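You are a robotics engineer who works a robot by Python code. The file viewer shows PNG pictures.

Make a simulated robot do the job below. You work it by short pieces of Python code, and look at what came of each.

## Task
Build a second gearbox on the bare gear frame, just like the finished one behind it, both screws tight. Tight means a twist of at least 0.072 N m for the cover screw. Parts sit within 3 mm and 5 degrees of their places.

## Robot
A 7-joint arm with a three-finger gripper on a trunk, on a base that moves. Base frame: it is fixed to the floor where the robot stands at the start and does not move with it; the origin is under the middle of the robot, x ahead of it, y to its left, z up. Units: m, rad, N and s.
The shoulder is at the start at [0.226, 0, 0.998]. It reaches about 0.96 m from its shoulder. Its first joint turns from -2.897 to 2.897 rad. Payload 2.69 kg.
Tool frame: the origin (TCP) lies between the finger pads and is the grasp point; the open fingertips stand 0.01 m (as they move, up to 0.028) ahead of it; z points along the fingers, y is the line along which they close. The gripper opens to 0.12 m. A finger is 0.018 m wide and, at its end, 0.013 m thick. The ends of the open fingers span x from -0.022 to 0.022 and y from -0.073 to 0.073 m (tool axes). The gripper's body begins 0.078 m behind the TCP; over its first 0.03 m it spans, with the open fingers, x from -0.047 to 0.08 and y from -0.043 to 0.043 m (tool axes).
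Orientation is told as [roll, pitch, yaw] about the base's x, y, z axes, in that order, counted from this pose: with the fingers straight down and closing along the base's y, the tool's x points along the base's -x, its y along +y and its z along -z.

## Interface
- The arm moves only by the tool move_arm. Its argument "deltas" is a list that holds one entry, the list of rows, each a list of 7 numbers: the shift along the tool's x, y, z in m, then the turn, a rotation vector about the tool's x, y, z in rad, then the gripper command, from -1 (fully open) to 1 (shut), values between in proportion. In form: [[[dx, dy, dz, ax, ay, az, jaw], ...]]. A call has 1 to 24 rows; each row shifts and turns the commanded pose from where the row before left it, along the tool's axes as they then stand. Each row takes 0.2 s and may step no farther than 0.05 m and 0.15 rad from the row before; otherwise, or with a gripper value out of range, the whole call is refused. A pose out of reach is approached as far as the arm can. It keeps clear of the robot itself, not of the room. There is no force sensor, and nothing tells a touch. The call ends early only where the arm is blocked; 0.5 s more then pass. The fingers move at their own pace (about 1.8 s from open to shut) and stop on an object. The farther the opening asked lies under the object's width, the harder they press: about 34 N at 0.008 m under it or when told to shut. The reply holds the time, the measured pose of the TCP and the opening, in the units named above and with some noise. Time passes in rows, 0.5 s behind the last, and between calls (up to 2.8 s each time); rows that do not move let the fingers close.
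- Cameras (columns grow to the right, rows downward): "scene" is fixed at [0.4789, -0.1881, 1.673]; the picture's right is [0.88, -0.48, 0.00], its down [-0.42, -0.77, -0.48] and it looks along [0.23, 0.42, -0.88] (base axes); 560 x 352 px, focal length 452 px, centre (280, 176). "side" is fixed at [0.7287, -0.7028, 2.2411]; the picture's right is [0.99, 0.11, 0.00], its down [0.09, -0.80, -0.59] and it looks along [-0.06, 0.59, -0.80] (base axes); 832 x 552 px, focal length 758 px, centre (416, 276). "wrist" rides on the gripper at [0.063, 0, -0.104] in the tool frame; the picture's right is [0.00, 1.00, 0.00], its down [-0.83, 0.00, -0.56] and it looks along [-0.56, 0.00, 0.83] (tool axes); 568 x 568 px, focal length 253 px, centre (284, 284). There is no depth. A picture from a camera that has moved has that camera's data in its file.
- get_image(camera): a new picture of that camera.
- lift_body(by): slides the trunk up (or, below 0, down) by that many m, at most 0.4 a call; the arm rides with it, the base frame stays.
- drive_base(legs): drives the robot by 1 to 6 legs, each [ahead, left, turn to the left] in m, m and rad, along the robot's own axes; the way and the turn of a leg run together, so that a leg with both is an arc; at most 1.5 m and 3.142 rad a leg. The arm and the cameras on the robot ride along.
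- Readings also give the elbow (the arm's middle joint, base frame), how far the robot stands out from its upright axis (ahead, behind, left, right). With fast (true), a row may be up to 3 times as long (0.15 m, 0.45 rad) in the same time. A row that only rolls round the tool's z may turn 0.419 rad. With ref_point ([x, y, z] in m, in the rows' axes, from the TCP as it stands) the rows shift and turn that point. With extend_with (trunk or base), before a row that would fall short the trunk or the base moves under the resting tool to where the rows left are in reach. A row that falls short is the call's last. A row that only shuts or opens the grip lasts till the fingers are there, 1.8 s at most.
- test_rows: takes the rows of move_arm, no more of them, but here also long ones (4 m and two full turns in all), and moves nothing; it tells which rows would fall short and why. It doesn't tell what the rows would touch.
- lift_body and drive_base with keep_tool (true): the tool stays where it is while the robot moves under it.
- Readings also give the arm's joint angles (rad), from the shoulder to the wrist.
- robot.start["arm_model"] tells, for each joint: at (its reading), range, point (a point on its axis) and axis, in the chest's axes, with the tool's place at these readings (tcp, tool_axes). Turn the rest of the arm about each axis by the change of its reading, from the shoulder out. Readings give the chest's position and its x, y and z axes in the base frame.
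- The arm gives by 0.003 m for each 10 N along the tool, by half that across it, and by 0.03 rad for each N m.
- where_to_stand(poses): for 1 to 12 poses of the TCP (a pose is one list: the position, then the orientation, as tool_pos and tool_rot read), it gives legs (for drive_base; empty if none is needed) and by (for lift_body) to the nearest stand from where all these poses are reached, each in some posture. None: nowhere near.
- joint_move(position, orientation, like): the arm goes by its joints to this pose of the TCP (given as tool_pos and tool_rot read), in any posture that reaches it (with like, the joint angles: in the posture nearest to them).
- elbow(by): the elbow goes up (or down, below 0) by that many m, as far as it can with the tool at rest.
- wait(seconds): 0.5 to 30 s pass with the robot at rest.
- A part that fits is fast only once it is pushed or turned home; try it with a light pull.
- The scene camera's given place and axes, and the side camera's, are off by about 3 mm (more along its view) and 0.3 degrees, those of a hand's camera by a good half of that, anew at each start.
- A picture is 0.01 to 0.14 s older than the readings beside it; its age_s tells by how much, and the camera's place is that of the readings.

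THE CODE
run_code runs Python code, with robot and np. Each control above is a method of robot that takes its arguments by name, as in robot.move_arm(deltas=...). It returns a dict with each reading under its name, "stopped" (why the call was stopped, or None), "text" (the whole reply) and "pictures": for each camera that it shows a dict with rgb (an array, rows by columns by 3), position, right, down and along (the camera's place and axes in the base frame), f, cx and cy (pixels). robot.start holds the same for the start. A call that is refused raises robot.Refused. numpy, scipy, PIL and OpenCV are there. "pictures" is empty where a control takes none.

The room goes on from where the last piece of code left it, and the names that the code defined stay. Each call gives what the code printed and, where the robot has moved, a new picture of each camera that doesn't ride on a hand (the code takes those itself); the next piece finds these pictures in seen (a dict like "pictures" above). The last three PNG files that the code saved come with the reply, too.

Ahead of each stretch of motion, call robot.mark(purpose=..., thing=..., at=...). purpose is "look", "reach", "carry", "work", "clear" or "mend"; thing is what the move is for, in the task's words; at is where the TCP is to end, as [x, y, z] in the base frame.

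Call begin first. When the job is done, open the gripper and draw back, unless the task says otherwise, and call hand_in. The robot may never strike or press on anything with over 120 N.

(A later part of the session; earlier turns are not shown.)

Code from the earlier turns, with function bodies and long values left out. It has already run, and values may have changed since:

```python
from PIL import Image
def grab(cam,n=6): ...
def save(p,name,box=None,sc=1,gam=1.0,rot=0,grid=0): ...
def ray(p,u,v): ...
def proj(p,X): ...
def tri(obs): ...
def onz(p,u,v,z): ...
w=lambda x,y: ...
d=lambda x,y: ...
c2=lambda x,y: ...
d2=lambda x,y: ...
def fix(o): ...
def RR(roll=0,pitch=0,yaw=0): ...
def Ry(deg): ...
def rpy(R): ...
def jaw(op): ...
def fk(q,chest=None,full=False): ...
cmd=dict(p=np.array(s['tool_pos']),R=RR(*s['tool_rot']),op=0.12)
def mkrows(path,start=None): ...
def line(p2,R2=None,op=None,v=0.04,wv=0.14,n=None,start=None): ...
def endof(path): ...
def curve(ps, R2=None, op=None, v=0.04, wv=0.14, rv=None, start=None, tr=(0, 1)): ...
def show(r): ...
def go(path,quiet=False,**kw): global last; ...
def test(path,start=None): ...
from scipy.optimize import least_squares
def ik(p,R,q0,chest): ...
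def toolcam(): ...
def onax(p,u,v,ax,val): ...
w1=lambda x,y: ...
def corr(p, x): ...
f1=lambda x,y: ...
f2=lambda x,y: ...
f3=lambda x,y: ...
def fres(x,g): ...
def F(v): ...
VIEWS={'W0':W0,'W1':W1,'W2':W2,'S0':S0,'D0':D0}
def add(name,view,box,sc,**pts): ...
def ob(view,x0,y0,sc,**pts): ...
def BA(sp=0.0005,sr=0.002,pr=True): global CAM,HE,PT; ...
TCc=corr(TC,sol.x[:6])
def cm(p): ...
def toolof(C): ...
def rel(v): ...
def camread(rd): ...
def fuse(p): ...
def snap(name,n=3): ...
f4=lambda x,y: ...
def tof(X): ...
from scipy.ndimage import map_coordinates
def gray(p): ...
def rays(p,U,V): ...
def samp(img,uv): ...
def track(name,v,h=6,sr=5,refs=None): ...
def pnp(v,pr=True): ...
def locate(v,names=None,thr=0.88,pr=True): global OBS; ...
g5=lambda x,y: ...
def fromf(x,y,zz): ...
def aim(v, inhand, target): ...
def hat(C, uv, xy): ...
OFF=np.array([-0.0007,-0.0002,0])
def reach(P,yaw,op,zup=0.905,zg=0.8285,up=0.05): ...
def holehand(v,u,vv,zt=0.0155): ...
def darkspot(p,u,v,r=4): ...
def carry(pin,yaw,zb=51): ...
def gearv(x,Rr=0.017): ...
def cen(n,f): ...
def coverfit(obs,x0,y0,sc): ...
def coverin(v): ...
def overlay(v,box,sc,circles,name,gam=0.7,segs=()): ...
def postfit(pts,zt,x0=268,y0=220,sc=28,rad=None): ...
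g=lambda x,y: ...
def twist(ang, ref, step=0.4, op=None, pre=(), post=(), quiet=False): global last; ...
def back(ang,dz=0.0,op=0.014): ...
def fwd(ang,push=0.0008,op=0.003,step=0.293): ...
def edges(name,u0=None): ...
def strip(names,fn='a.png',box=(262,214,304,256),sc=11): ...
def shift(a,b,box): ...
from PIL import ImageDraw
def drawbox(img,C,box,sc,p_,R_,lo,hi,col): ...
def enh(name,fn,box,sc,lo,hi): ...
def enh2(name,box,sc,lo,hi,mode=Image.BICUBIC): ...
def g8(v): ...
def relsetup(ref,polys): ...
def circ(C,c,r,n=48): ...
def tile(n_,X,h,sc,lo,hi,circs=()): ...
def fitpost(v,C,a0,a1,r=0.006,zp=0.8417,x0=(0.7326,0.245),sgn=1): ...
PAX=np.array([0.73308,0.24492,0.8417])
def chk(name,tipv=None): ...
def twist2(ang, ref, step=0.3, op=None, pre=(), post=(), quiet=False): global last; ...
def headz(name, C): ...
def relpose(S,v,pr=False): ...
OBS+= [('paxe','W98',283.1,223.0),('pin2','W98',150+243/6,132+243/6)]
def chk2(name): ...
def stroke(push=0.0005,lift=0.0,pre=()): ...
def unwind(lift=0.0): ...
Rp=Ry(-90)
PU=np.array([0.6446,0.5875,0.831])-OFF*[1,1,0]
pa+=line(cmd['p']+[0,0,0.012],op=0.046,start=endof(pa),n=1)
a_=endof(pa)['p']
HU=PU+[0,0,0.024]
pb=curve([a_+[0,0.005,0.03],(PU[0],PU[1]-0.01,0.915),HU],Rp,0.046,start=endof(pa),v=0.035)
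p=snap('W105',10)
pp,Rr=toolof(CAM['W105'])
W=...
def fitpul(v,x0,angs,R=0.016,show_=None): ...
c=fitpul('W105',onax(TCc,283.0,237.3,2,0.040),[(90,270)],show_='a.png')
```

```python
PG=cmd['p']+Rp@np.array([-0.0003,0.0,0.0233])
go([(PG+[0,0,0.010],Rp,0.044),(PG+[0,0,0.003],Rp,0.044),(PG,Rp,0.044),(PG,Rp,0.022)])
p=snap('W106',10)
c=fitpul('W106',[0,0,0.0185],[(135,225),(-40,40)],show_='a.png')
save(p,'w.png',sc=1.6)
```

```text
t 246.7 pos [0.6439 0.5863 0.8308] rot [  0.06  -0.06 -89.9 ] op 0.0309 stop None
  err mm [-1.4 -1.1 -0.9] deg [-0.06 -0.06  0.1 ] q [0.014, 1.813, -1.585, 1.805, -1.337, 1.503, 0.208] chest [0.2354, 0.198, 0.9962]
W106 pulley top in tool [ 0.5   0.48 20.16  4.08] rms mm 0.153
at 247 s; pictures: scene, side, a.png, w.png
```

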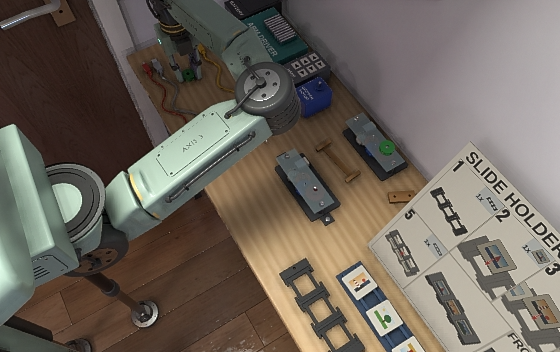

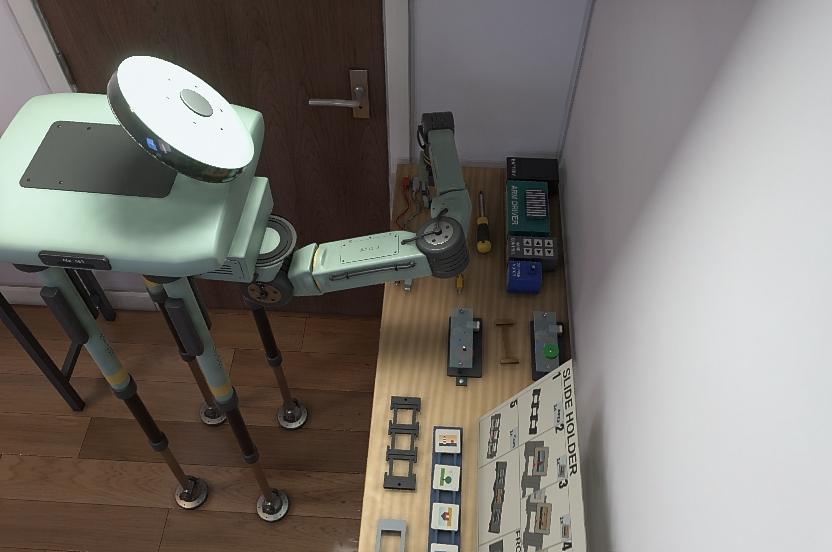

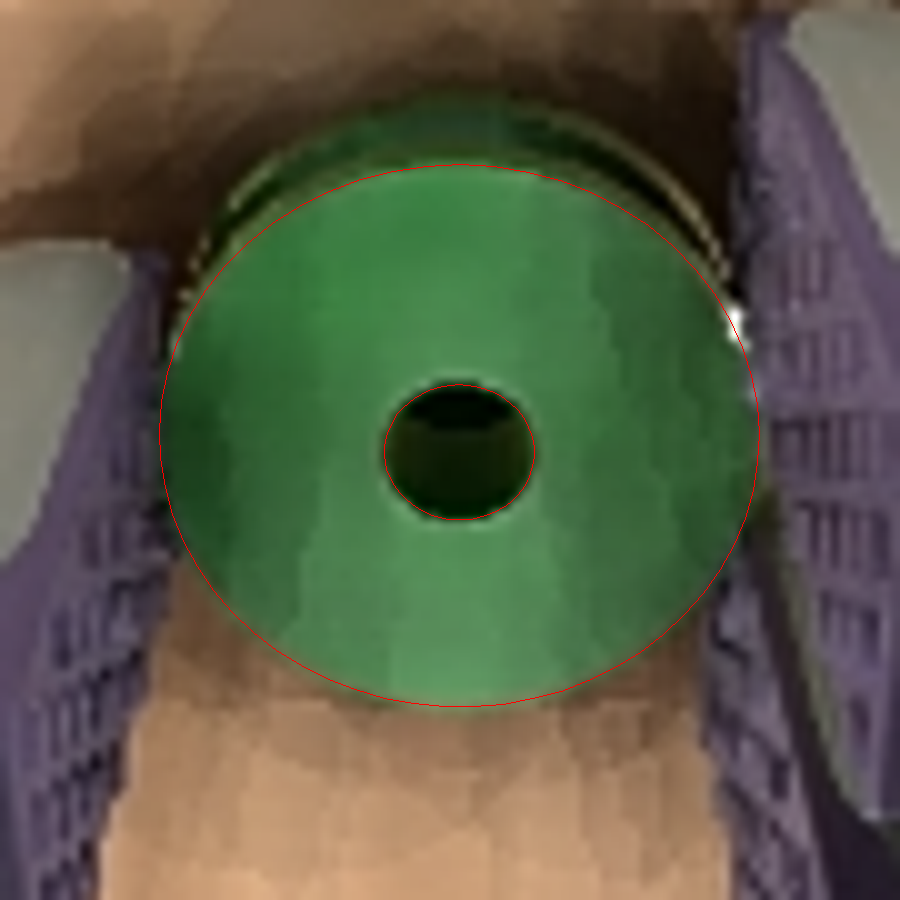

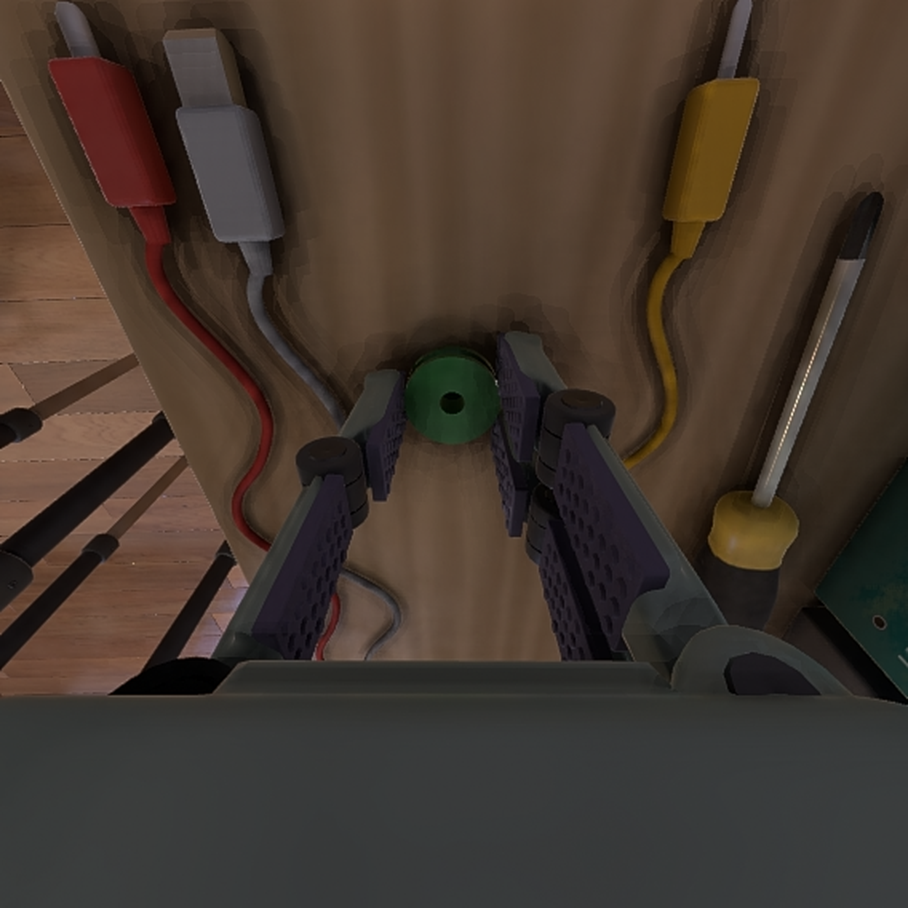

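```python
SH=np.array([0.7443,0.1473,0.8556]);PB=np.array([0.0003,0.0005,0.0312])
HS=SH+[0,0,0.005]-Rp@PB-np.array([-0.0003,0.0012,0.0015])
p0_=cmd['p'].copy()
pa=line(p0_+[0,0,0.012],n=1);a_=endof(pa)['p']
pa+=curve([a_+[0,-0.005,0.09],(HS[0],HS[1]+0.02,0.945),HS+[0,0,0.009]],Rp,0.022,start=endof(pa),v=0.035)
pa+=line(HS,start=endof(pa),n=1)
print(np.round([x[0] for x in pa],3));test(pa)
robot.mark(purpose='carry',thing='green pulley',at=[float(x) for x in HS-[0,0,0.0135]])
go(pa)
p=snap('W107',12);locate('W107',['tabL1','tabL2','boltL','pin1','pin2','pin3','postR','postL','tabR1','tabR2','boltR','mp','mcap','rw1','rw2','sw1','sw2','yt','bk1','bk2','bk3'])
c=fitpul('W107',[0.0003,0.0005,0.020],[(135,225),(-40,40)],show_='a.png')
save(p,'w.png',sc=1.6)
pp,Rr=toolof(CAM['W107']);print('shaft in tool',np.round(Rr.T@(SH-pp)*1e3,2))
```

```text
[[0.645 0.587 0.844]
 [0.649 0.57  0.872]
 [0.656 0.541 0.889]
 [0.663 0.509 0.9  ]
 [0.671 0.476 0.908]
 [0.678 0.443 0.914]
 [0.686 0.41  0.919]
 [0.694 0.376 0.922]
 [0.701 0.343 0.924]
 [0.709 0.309 0.925]
 [0.717 0.275 0.925]
 [0.724 0.242 0.924]
 [0.732 0.208 0.921]
 [0.739 0.175 0.915]
 [0.744 0.146 0.899]
 [0.744 0.146 0.89 ]]
every row is in reach
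t 250.3 pos [0.7436 0.1458 0.8886] rot [ -0.11   0.   -89.84] op 0.0309 stop None
  err mm [-0.5  0.  -1.7] deg [-0.    0.11  0.16] q [1.194, 1.784, -1.342, 2.061, -1.274, 1.667, -0.667] chest [0.2355, 0.1982, 0.995]
W107 n 5 [-1.  -0.   0.1 -0.2 -0.   1.5] {'pin1': 0.12, 'tabR2': 0.74, 'bk1': 0.31, 'bk2': 0.72, 'bk3': 0.43}
  TCP in frame [  5.13 -33.38  88.26] [ -0.03  -0.14 -89.97] off cmd [-1.99 -0.03 -0.04] dropped []
W107 pulley top in tool [-0.73  0.42 22.49  4.06] rms mm 0.31
shaft in tool [ 1.62  2.21 34.65]
at 250 s; pictures: scene, side, a.png, w.png
```

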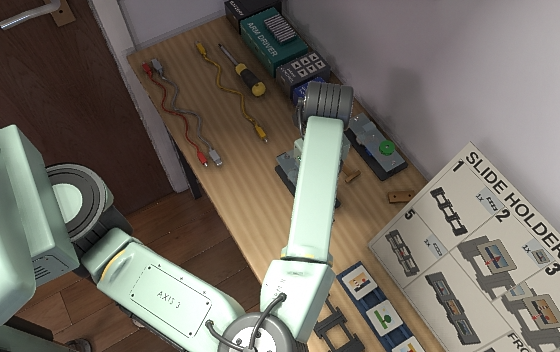

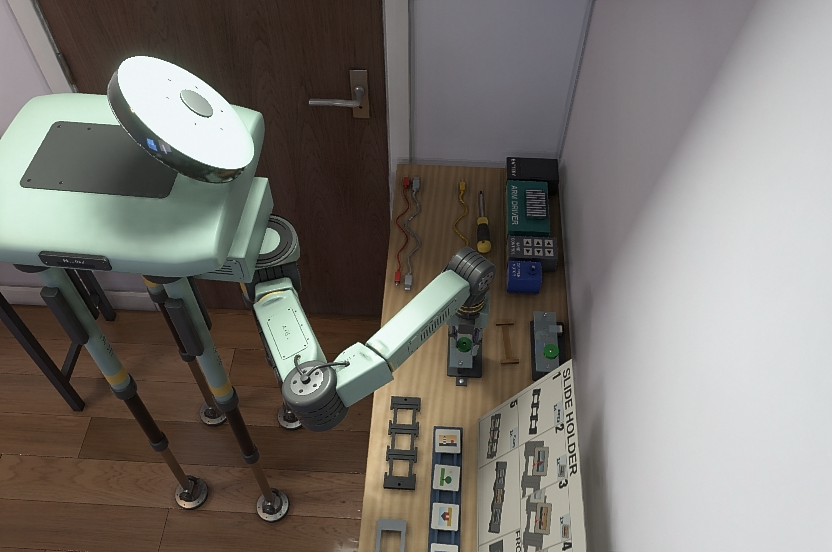

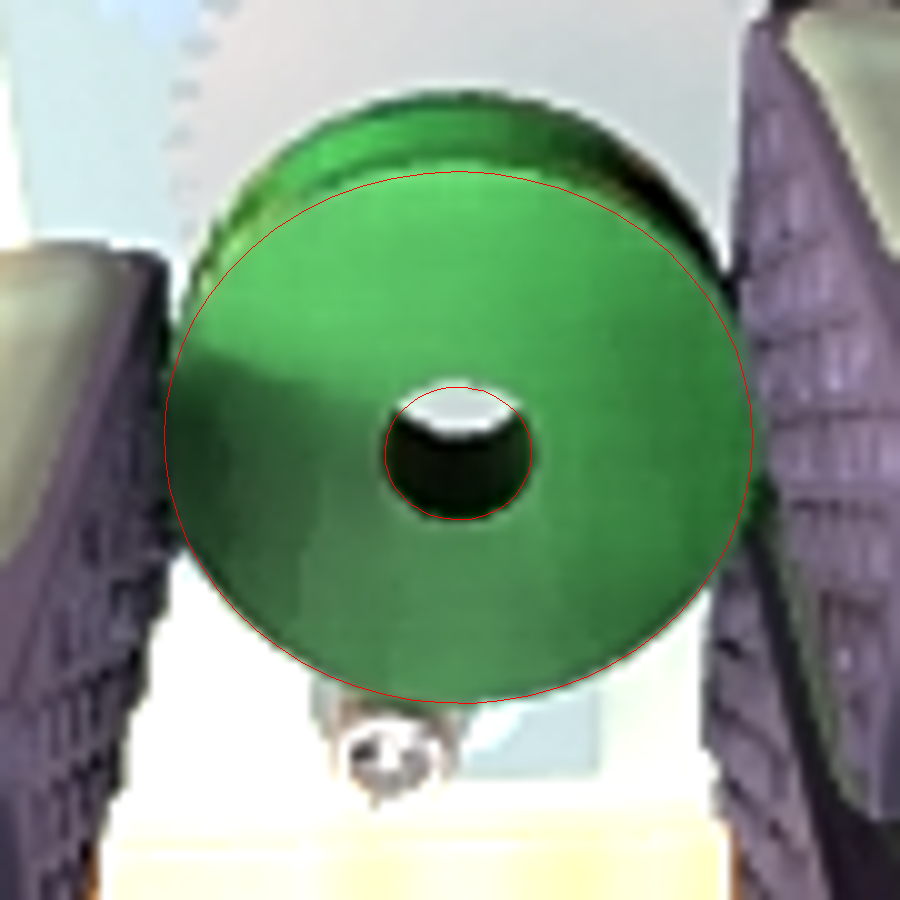

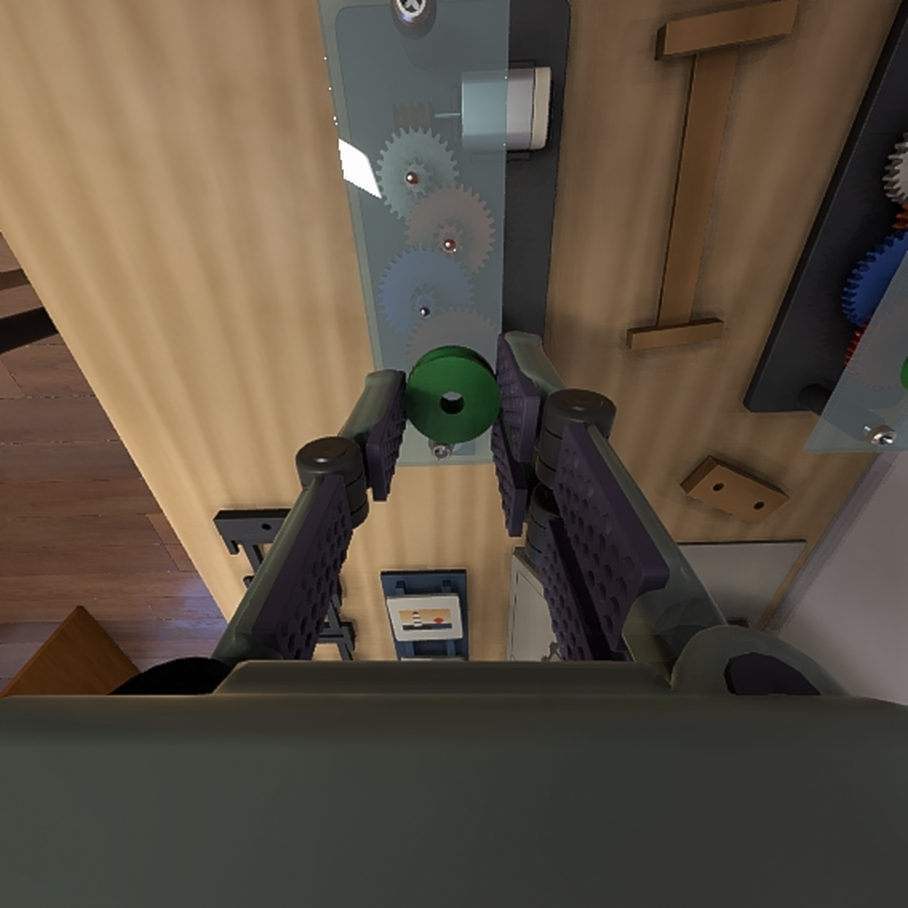

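```python
locate('W104',['tabL1','tabL2','boltL','pin1','pin2','pin3','postR','tabR1','tabR2','boltR','mp','mcap','yt','bk1','bk2','bk3'])
PT['sc1']=np.array([0.7386,0.1128,0.8484]);PT['sc2']=np.r_[PAX[:2],0.8484]
def tiles(v,names,fn,h=10,sc=16):
    W=Image.new('RGB',(2*h*sc*min(4,len(names)),2*h*sc*((len(names)+3)//4)))
    for i,k in enumerate(names):
        r_={'shaft':0.004,'sc1':0.004,'sc2':0.004,'postR':0.006,'pax':0.006}.get(k,0.0015)
        W.paste(tile(v,PT[k],h,sc,10,170,[(PT[k],r_,(255,0,0))]),((i%4)*2*h*sc,(i//4)*2*h*sc))
    W.save(fn)
tiles('W107',['pin1','pin2','pin3','sc1'],'a.png',h=11)
tiles('W104',['pin1','pin2','pin3','shaft','sc1','pax','postR'],'b.png',h=11)
tiles('W47',['pin1','pin2','pin3','shaft','postR','pax'],'c.png',h=11)
print([o for o in OBS if o[0] in('shaft',)])
```

```text
W104 n 5 [-0.1 -0.4  0.  -0.2  0.2  2.2] {'tabL1': 0.3, 'tabL2': 0.24, 'mp': 0.22, 'yt': 0.38, 'bk2': 0.32}
  TCP in frame [-0.85 58.44 82.26] [  0.08   0.1  -90.03] off cmd [-1.18 -0.72  0.93] dropped []
[('shaft', 'W40', 75.0, 366.4), ('shaft', 'W39', 281.5, 269.66666666666663), ('shaft', 'W57', 241.6, 195.0)]
at 250 s; pictures: a.png, b.png, c.png
```

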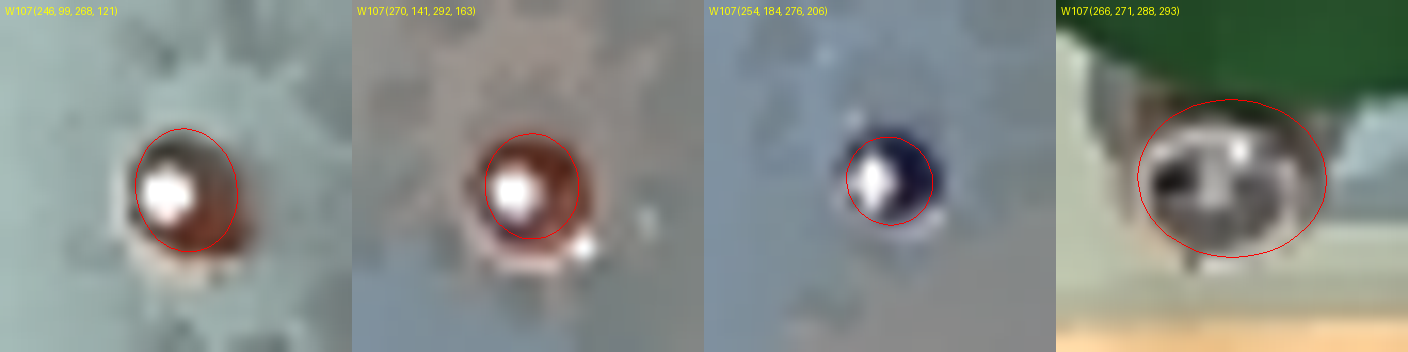

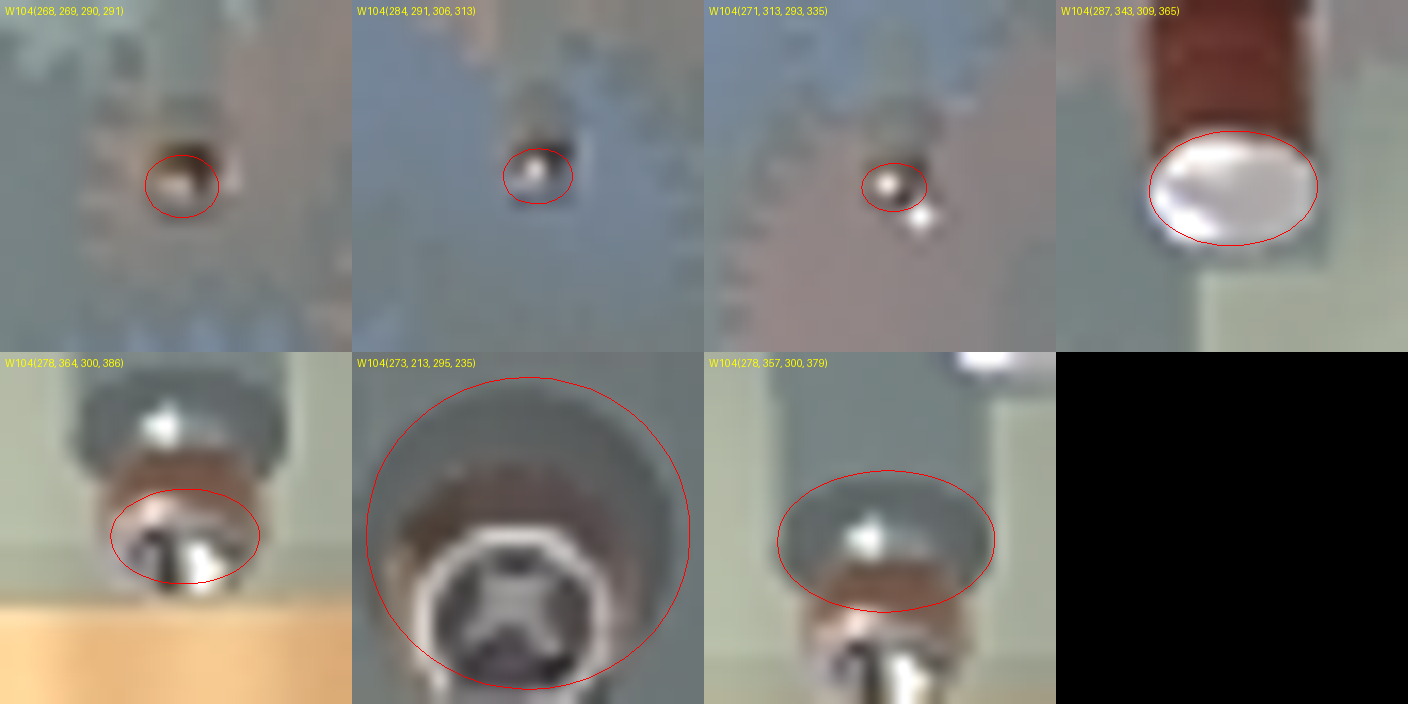

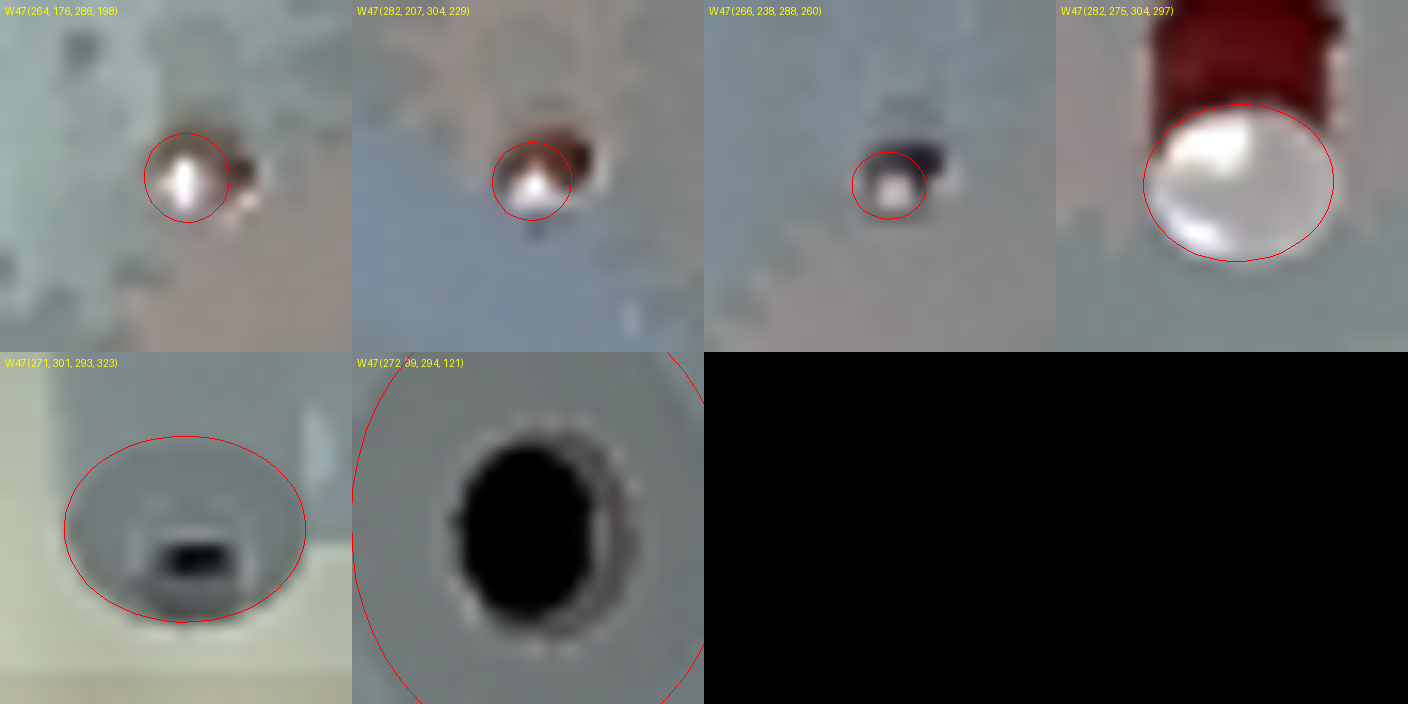

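```python
PT['sc1']=np.array([0.7386,0.1128,0.8491])
OBS=[o for o in OBS if not(o[1]=='W107' and o[0] in('pin2','pin3','sc1'))]
OBS+=[('pin2','W107',281.3,152.8),('pin3','W107',265.7,195.3),('sc1','W107',276.3,282.7)]
pnp('W107');pp,Rr=toolof(CAM['W107']);print(tof(pp),np.degrees(rpy(Rr)),'off',(pp-cmd['p'])*1e3,'shaft in tool',np.round(Rr.T@(SH-pp)*1e3,2))
print(np.round(VIEWS['W107']['rgb'].mean(2)[242:262,273:293]).astype(int))
tiles('W107',['pin1','pin2','pin3','sc1'],'b.png',h=11)
im=enh2('W107',(245,205,321,285),12,0,150);d_=ImageDraw.Draw(im)
def ring(c,r): 
    t=np.linspace(0,2*np.pi,60);return np.array(c)+r*np.c_[np.cos(t),np.sin(t),0*t]
for c_,r_,col in [((0.0004,0.00045,0.0203),0.016,(255,0,0)),((0.0004,0.00045,0.0203),0.004,(255,0,0)),((0.0004,0.00045,0.0313),0.016,(255,255,0)),((0.0004,0.00045,0.0313),0.004,(255,255,0))]:
    d_.line([tuple(q) for q in (proj(TCc,ring(c_,r_))-[245,205])*12],fill=col)
im.save('a.png')
```

```text
W107 n 8 [-1.  -0.  -0.  -0.4 -0.2  1. ] {'pin1': 0.1, 'tabR2': 0.73, 'bk1': 0.35, 'bk2': 0.79, 'bk3': 0.38, 'pin2': 0.13, 'pin3': 0.11, 'sc1': 0.65}
[  5.17 -33.36  88.32] [ -0.0574  -0.1528 -89.9495] off [-1.9481 -0.011   0.0248] shaft in tool [ 1.6   2.18 34.72]
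[[ 53  53  54  54  53  53  52  53  53  53  52  52  51  51  49  48  47  46  45  45]
 [ 51  52  52  52  52  52  52  51  52  52  50  50  50  49  49  47  46  46  45  44]
 [ 50  51  51  52  51  52  50  52  54  54  54  51  51  50  49  48  47  47  45  44]
 [ 49  48  48  52  49  52  54  73  87  88  88  61  62  55  49  46  46  47  45  44]
 [ 48  48  49  52  56  82  94  94  93  92  93  93  94  94  73  53  46  45  43  43]
 [ 42  43  49  55  95  99  96  93  92  92  91  91  92  95  99  80  52  46  43  43]
 [ 39  42  50  22  49  95 101  97  95  94  94  94  96  99  94  33  39  50  45  42]
 [ 38  41  41   7   4  24  50  95 104 103 103 105 108  68  28  10  19  50  45  42]
 [ 37  42  22   7   3   1   4  26  47  46  47  29  28  14   6  13  17  40  45  42]
 [ 35  40  20   8   5   6   2   1   4   3   4   1   2   7   9  14  16  35  45  42]
 [ 35  38  14   6   6   6   5   5   4   3   5   6   7   9   9  13  14  29  46  42]
 [ 34  37  19   7   5   6   6   5   5   4   5   5   6   8   9  11  13  33  45  42]
 [ 34  36  25   7   5   6   4   4   4   5   5   5   5   8   8  10  14  45  45  42]
 [ 34  36  41  11   3   5   5   5   4   4   5   5   5   7   6   8  24  49  43  41]
 [ 35  37  44  36  10   2   2   4   4   4   5   5   3   5   3  14  45  49  43  41]
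 [ 36  37  40  47  45  11   2   2   2   2   3   2   2   6  13  46  50  49  43  42]
 [ 37  37  39  43  49  44  19  19   5   4   5   6  10  41  52  48  46  47  43  42]
 [ 38  38  39  42  44  46  46  49  43  44  44  50  49  49  48  44  45  45  45  41]
 [ 38  39  40  41  42  42  43  44  43  43  42  43  42  43  43  42  43  44  45  42]
 [ 39  40  40  41  43  42  42  42  42  42  41  41  42  43  43  42  43  43  43  41]]
at 250 s; pictures: b.png, a.png
```

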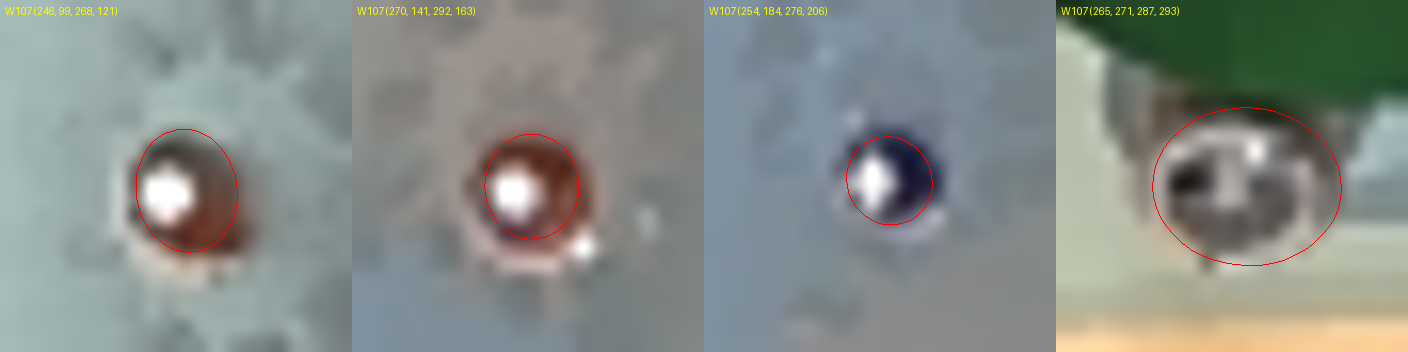

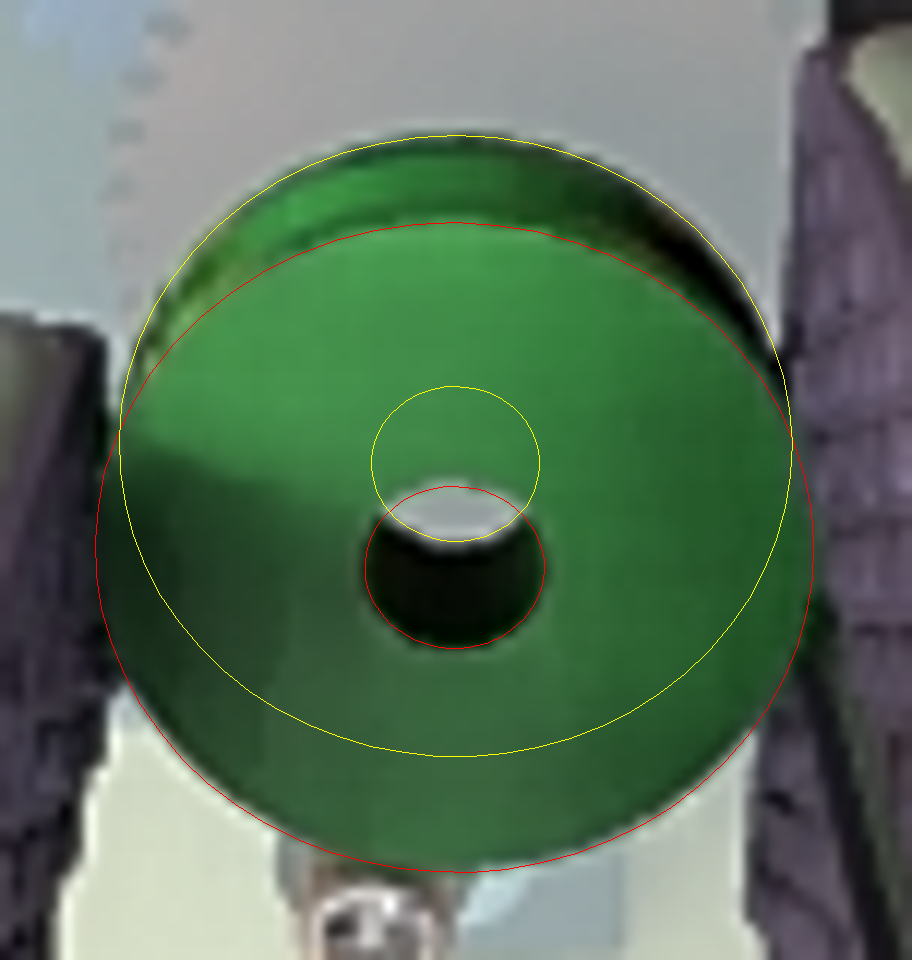

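```python
polys3=[([(398,165),(426,165),(426,192),(398,192)],0.8465),([(437,232),(463,232),(463,258),(437,258)],0.8465),([(413,300),(437,300),(437,323),(413,323)],0.8465),([(430,446),(456,446),(456,464),(430,464)],0.848),([(460,60),(560,60),(560,160),(460,160)],0.825),([(650,0),(800,0),(800,65),(650,65)],0.811),([(620,315),(730,315),(730,355),(620,355)],0.809),([(678,452),(795,470),(795,525),(678,510)],0.811),([(210,505),(270,505),(255,545),(215,560)],0.81),([(378,565),(470,565),(470,650),(385,650)],0.808),([(735,385),(790,385),(790,418),(735,418)],0.805),([(868,425),(898,425),(898,450),(868,450)],0.848),([(840,240),(895,240),(880,330),(838,330)],0.82),([(375,130),(400,130),(400,220),(375,220)],0.815)]
S3_=relsetup('W107',polys3);print(len(S3_[1]))
def chk3(name):
    snap(name,12);C=relpose(S3_,name,True);CAM[name]=C;pp,Rr=toolof(C)
    print('  ',name,'TCP',tof(pp),np.round(np.degrees(rpy(Rr)),2),'off',np.round((pp-cmd['p'])*1e3,2),'shaft in tool',np.round(Rr.T@(SH-pp)*1e3,2))
    im=enh2(name,(245,205,321,285),11,0,150);im.save('a.png')
go(line(cmd['p']+[0.0014,0.0012,-0.0022],n=2))
chk3('W108')
```

```text
89
t 251.0 pos [0.7443 0.147  0.8889] rot [  0.06   0.   -89.9 ] op 0.0309 stop None
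  err mm [-1.2  0.   0.8] deg [ 0.   -0.06  0.1 ] q [1.19, 1.782, -1.344, 2.061, -1.276, 1.667, -0.663] chest [0.2355, 0.1981, 0.995]
W108 89 median res 0.224
   W108 TCP [  5.86 -32.24  87.56] [ -0.01  -0.09 -90.  ] off [-2.71 -0.05  1.46] shaft in tool [ 0.41  1.51 33.96]
at 251 s; pictures: scene, side, a.png
```

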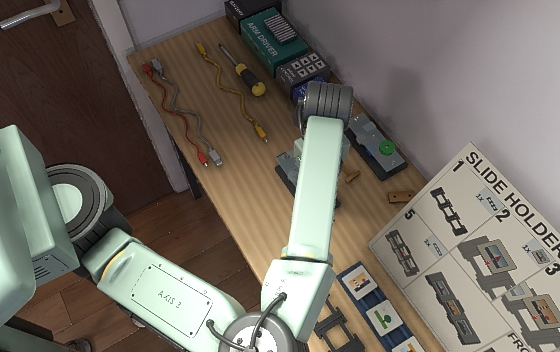

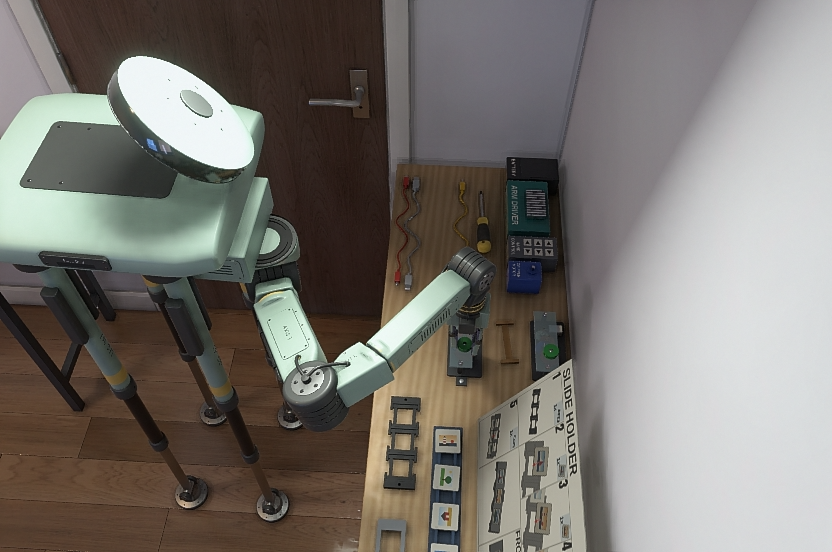

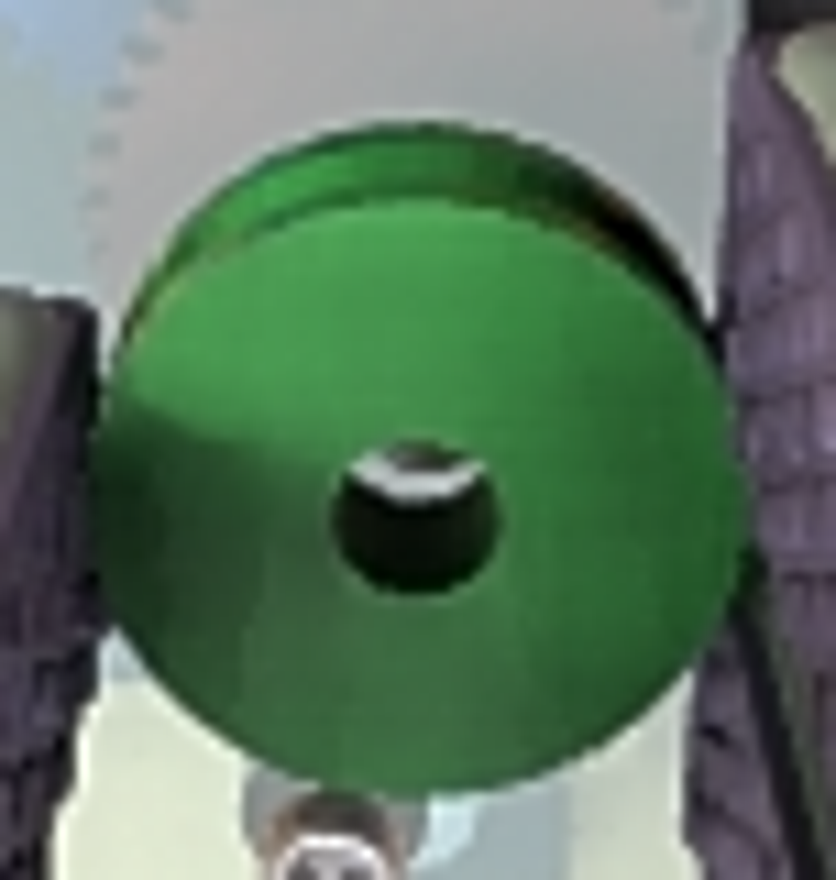

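```python
go(line(cmd['p']+[0.0008,0.0001,-0.0019],n=2))
chk3('W109')
print(np.round(VIEWS['W109']['rgb'].mean(2)[243:254,273:293]).astype(int))
```

```text
t 251.7 pos [0.7461 0.1467 0.8855] rot [  0.06   0.   -89.9 ] op 0.0309 stop None
  err mm [-0.2 -0.4 -0.7] deg [ 0.   -0.06  0.1 ] q [1.187, 1.78, -1.351, 2.058, -1.281, 1.663, -0.663] chest [0.2355, 0.1981, 0.995]
W109 89 median res 0.172
   W109 TCP [  7.57 -31.78  85.44] [  0.    -0.07 -89.98] off [-1.82  0.38  1.24] shaft in tool [-0.14 -0.18 31.84]
[[ 51  51  51  52  51  51  51  52  54  53  52  51  50  49  47  45  45  43  43  43]
 [ 49  50  50  51  51  52  53  54  57  59  58  56  54  53  48  47  47  45  44  44]
 [ 48  48  47  51  53  57  61  45  22  23  23  24  54  58  52  47  46  46  44  43]
 [ 45  47  48  54  58  35  12   6   4   5   5   4   8  10  43  52  45  43  42  42]
 [ 41  43  49  55  24   5   3   4   5   7   6   4   2  32  99  85  52  45  42  41]
 [ 40  41  50  29   9   4   6   7   7   7   5  12  37  86 101  36  32  48  43  41]
 [ 38  39  43  18  12  13  11   8   8   7  12  57 107  74  32  12  22  48  43  41]
 [ 37  39  29  16  12  13  10   9   8   8   7  14  30  19   8  15  21  39  44  41]
 [ 36  40  29  16  12  11   9   9   8   9   8   7   6  10  11  17  20  36  44  41]
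 [ 34  38  24  15  11  11  10   8   8   8   8   8  10  11  11  17  18  31  43  41]
 [ 34  37  27  15  10  10   9   8   7   7   8   8   9  11  11  15  17  34  44  40]]
at 252 s; pictures: scene, side, a.png
```

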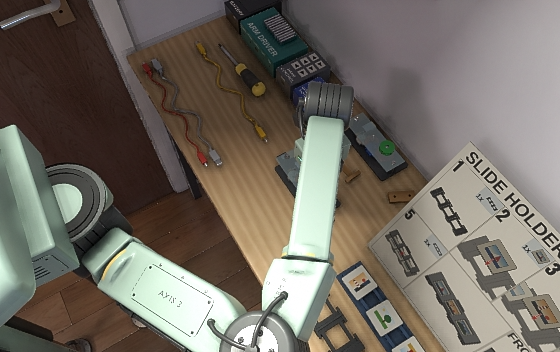

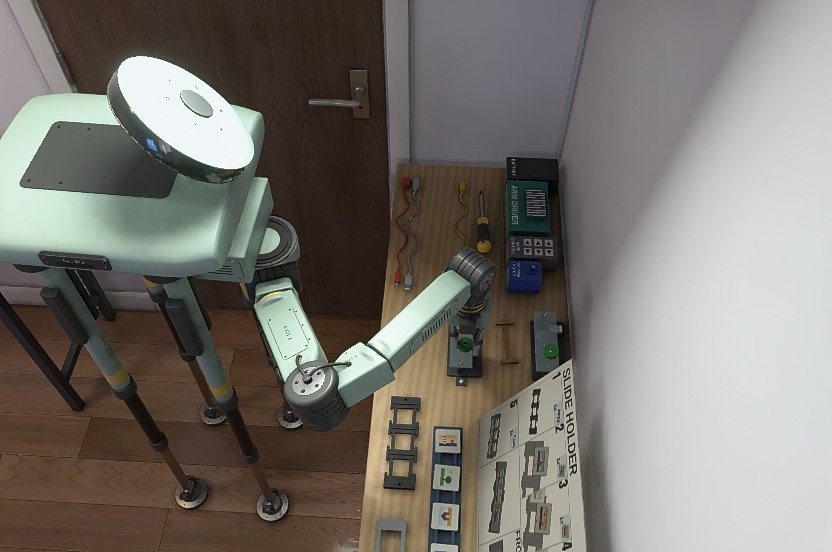

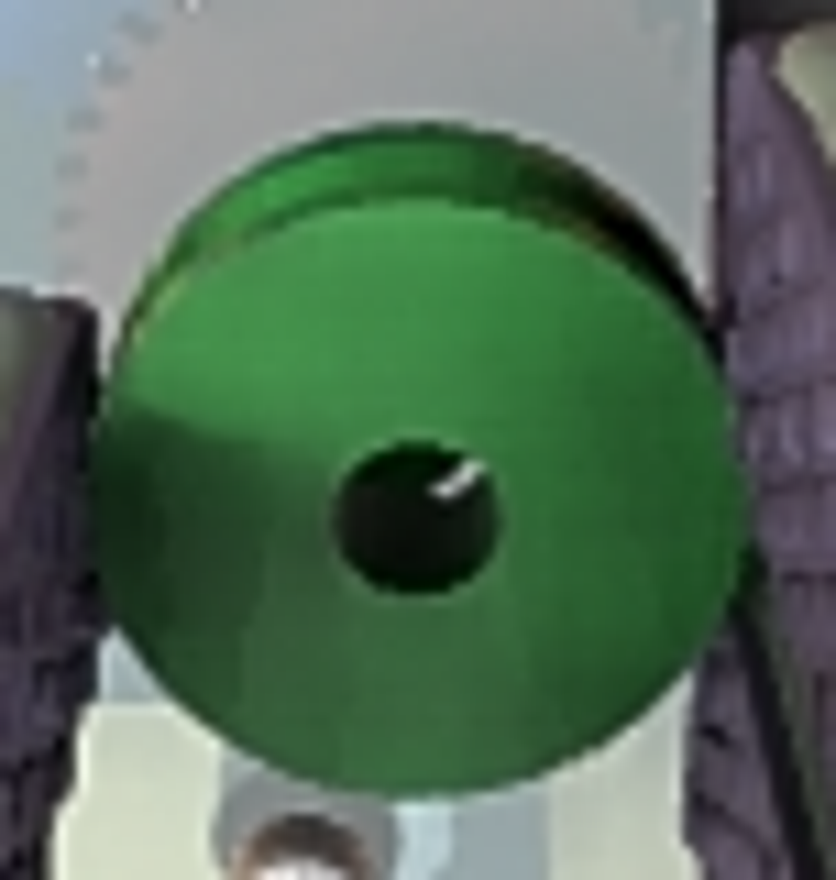

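```python
go(line(cmd['p']+[-0.0010,-0.0006,-0.0001],n=1))
chk3('W110')
print(np.round(VIEWS['W110']['rgb'].mean(2)[243:254,273:293]).astype(int))
```

```text
t 252.2 pos [0.7451 0.1455 0.8857] rot [  0.06   0.   -89.9 ] op 0.0309 stop None
  err mm [-0.2 -1.  -0.4] deg [ 0.   -0.06  0.1 ] q [1.189, 1.78, -1.349, 2.059, -1.281, 1.663, -0.665] chest [0.2354, 0.1981, 0.995]
W110 89 median res 0.156
   W110 TCP [  7.08 -32.38  85.3 ] [  0.    -0.1  -89.99] off [-1.28  0.35  1.2 ] shaft in tool [ 0.5   0.28 31.7 ]
[[ 51  52  52  53  52  52  52  52  54  52  51  50  50  50  47  46  45  44  44  44]
 [ 50  50  51  52  52  53  54  55  58  58  58  55  55  53  49  47  47  47  45  44]
 [ 48  48  49  52  54  57  60  45  25  25  23  25  54  59  52  47  46  45  44  44]
 [ 46  47  48  55  56  37  16  11   7   7   7   6   9  11  45  51  45  43  42  42]
 [ 41  43  50  57  28  11  10  11  11  11   9   5   2  36  98  84  51  44  43  42]
 [ 40  41  49  30  10  12  15  14  12  10  21  24  43 101 101  36  38  48  43  42]
 [ 38  40  44  16   9  11   9  15  13  23  78  94 119  75  31  12  21  50  44  42]
 [ 37  41  27  13  10  11   8   7   6   6  20  23  34  18   8  15  20  41  43  41]
 [ 36  38  26  14  10  10   9   8   7   7   6   5   5  10  11  17  19  36  45  42]
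 [ 35  37  21  13   9  10   8   8   7   7   7   8   9  11  11  16  17  31  45  41]
 [ 34  36  24  13   9  10   8   8   7   7   7   8   8  11  11  15  17  35  43  40]]
at 252 s; pictures: scene, side, a.png
```

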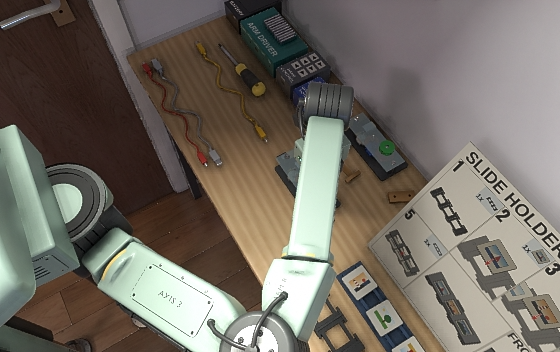

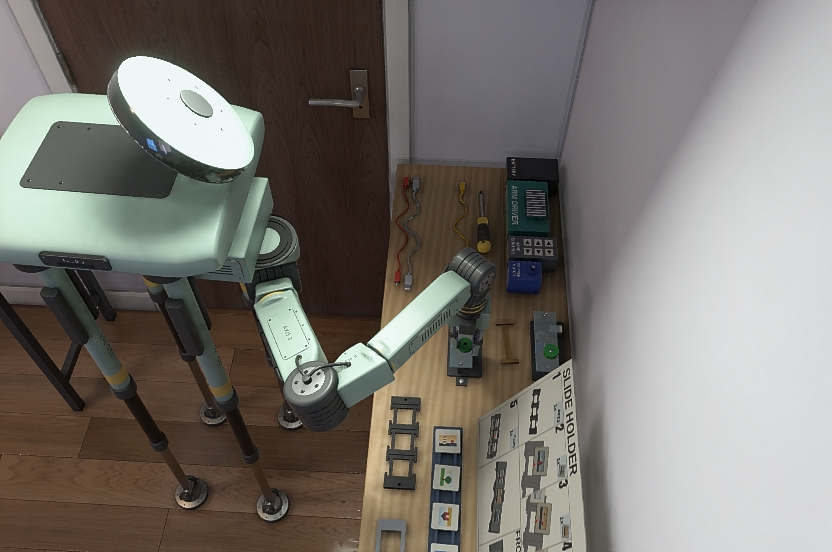

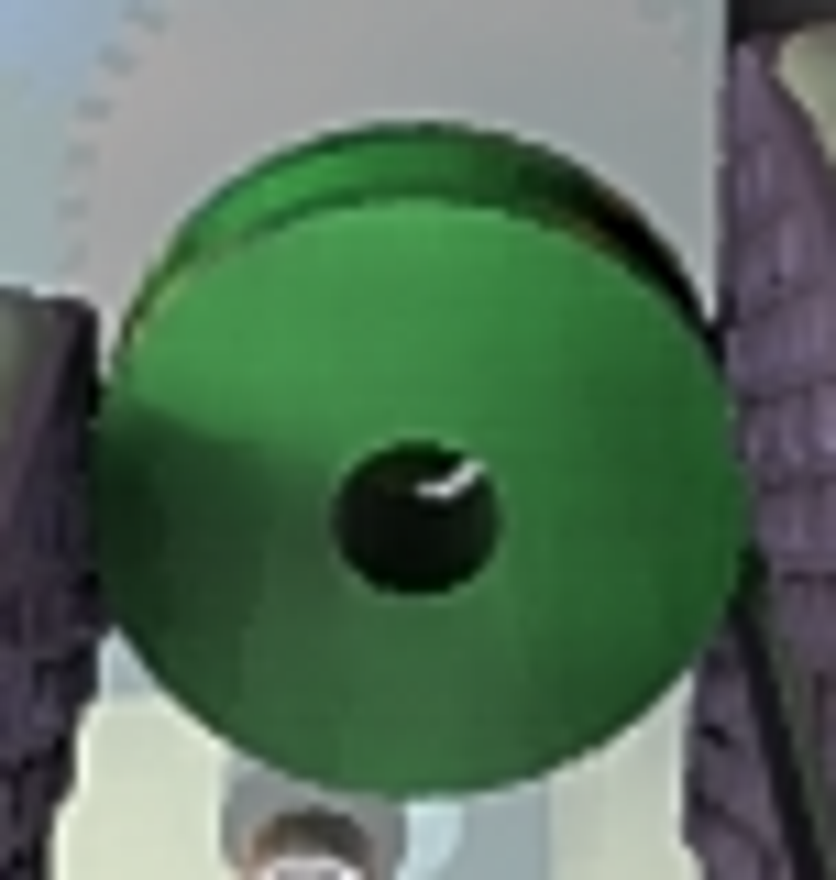

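```python
print(np.round(VIEWS['W108']['rgb'].mean(2)[243:254,273:293]).astype(int))
W=Image.new('RGB',(1440,960))
for i,v in enumerate(['W108','W109','W110']):
    bx=(273,242,293,262)
    W.paste(enh2(v,bx,24,0,110,Image.NEAREST),(480*i,0))
    im=enh2(v,bx,24,0,110);d_=ImageDraw.Draw(im)
    for c_,r_,col in [((0.0004,0.00045,0.0203),0.0041,(255,0,0)),((0.0004,0.00045,0.0313),0.0041,(255,255,0))]:
        d_.line([tuple(q) for q in (proj(TCc,ring(c_,r_))-bx[:2])*24],fill=col)
    d_.line([tuple(q) for q in (circ(CAM[v],SH,0.004)-bx[:2])*24],fill=(0,255,255))
    W.paste(im,(480*i,480))
W.save('a.png')
```

```text
[[ 54  55  55  55  55  55  55  55  57  56  55  54  54  53  50  49  48  47  46  46]
 [ 53  54  54  55  54  55  56  56  59  60  60  58  57  56  52  50  49  50  48  47]
 [ 51  52  51  55  52  57  58  56  44  42  38  38  57  59  53  50  49  49  47  46]
 [ 50  51  51  54  60  86  80  54  54  44  33  26  27  29  46  54  49  46  45  45]
 [ 44  46  51  60  99 106 104  92  56  45  39  36  38  70  86  87  55  47  46  45]
 [ 42  44  56  26  52 100 109 106 104 106 108 109 110 111 102  38  40  51  46  45]
 [ 40  43  49  13   6  26  54 101 110 108 110 113 114  74  32  14  24  52  47  44]
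 [ 39  44  26  11   7   4   6  28  50  50  50  31  29  17   9  17  22  43  47  44]
 [ 39  41  24  12   9   9   5   2   6   5   6   3   5  11  12  18  20  37  47  44]
 [ 37  40  19  10   9   9   7   7   6   5   6   8   9  12  12  17  18  32  47  43]
 [ 36  39  24  11   9   9   7   7   6   7   7   8   9  12  12  15  17  36  46  43]]
at 252 s; pictures: a.png
```

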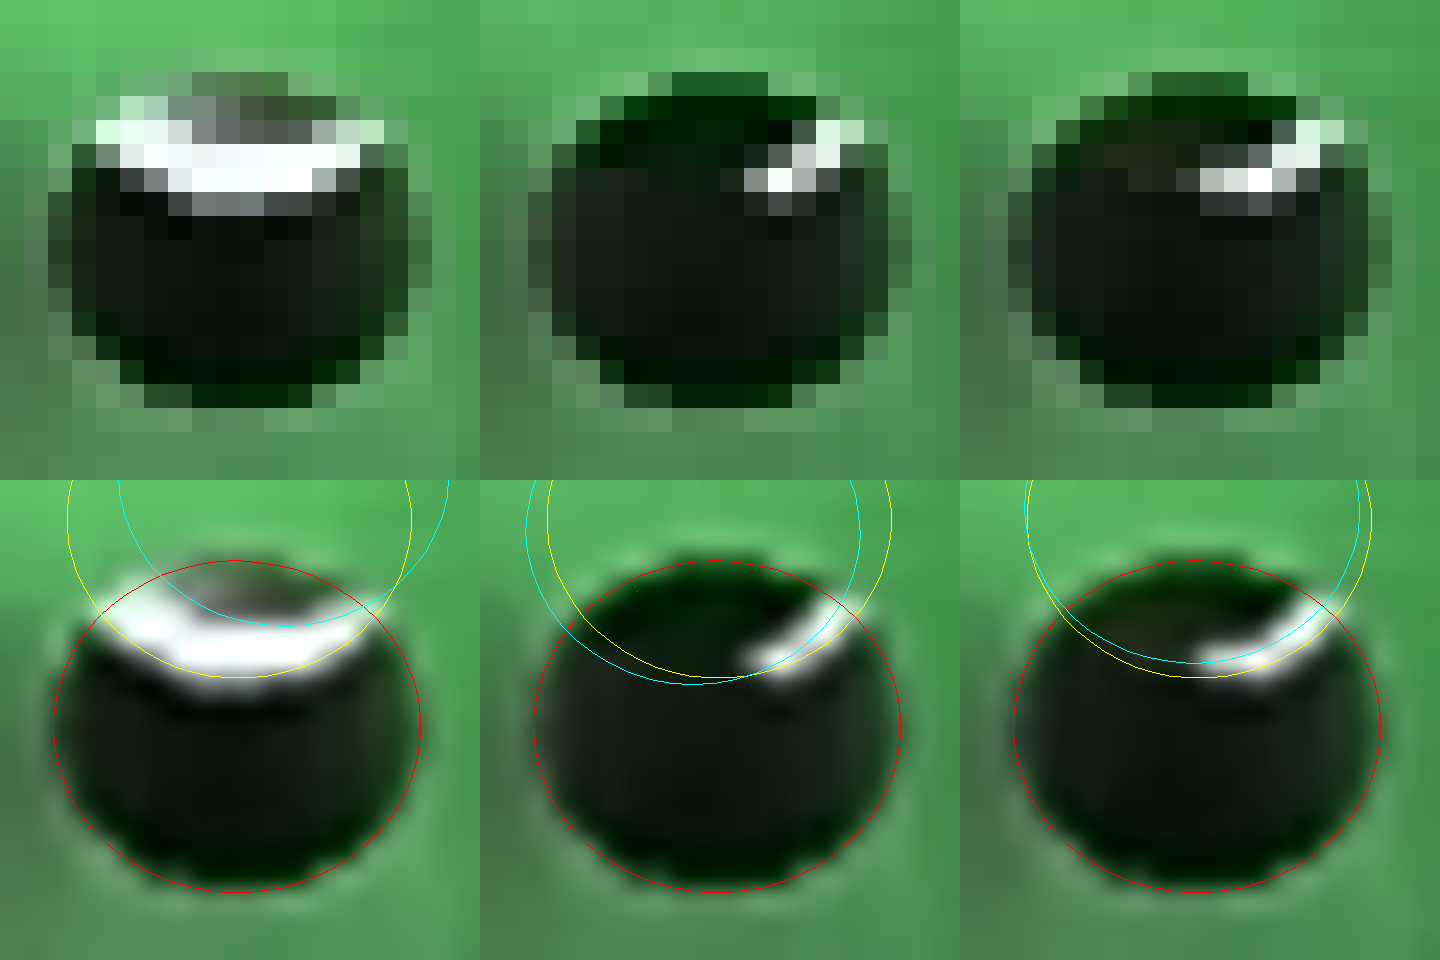

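```python
SH=SH+[-0.0008,0,0]
go(line(cmd['p']+[-0.0008,0.0,0.0],n=1))
chk3('W111')
print(np.round(VIEWS['W111']['rgb'].mean(2)[243:254,273:293]).astype(int))
```

```text
t 252.6 pos [0.7439 0.1472 0.8855] rot [  0.06   0.   -89.9 ] op 0.0309 stop None
  err mm [-0.6  0.7 -0.6] deg [ 0.   -0.06  0.1 ] q [1.19, 1.78, -1.349, 2.063, -1.281, 1.663, -0.661] chest [0.2354, 0.1981, 0.995]
W111 89 median res 0.223
   W111 TCP [  6.11 -31.98  85.16] [ -0.    -0.09 -89.98] off [-1.47  0.72  1.06] shaft in tool [ 0.13  0.47 31.55]
[[ 53  53  54  55  54  54  54  54  56  56  54  53  52  52  49  48  47  46  46  45]
 [ 52  53  53  54  54  55  56  58  60  62  61  59  57  55  51  49  49  48  46  46]
 [ 51  51  50  54  55  59  63  48  23  23  23  25  57  61  55  51  49  48  46  45]
 [ 48  50  50  55  63  33  11   6   4   4   4   5   9  13  43  54  50  46  45  44]
 [ 43  45  51  60 106  39   7   2   4   4   4   6   4   4   7  25  53  47  44  43]
 [ 42  44  52  26  57  96  58  11   4   6   5   8   7   6   7  18  37  49  45  43]
 [ 40  43  47  13  10  26  13   4   6   6   5   8   7  11  14  18  24  49  45  43]
 [ 38  44  26  11   7   6   6   8   7   8   8   9   9  14  13  17  22  42  46  43]
 [ 38  41  25  12   8   9   8   8   7   7   8   8   9  13  12  17  20  37  45  43]
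 [ 36  40  19  11   9   9   8   8   8   7   8   8   9  12  11  17  18  32  45  43]
 [ 36  39  24  11   9   9   8   7   7   7   7   8   9  11  11  15  17  36  44  43]]
at 253 s; pictures: scene, side, a.png
```

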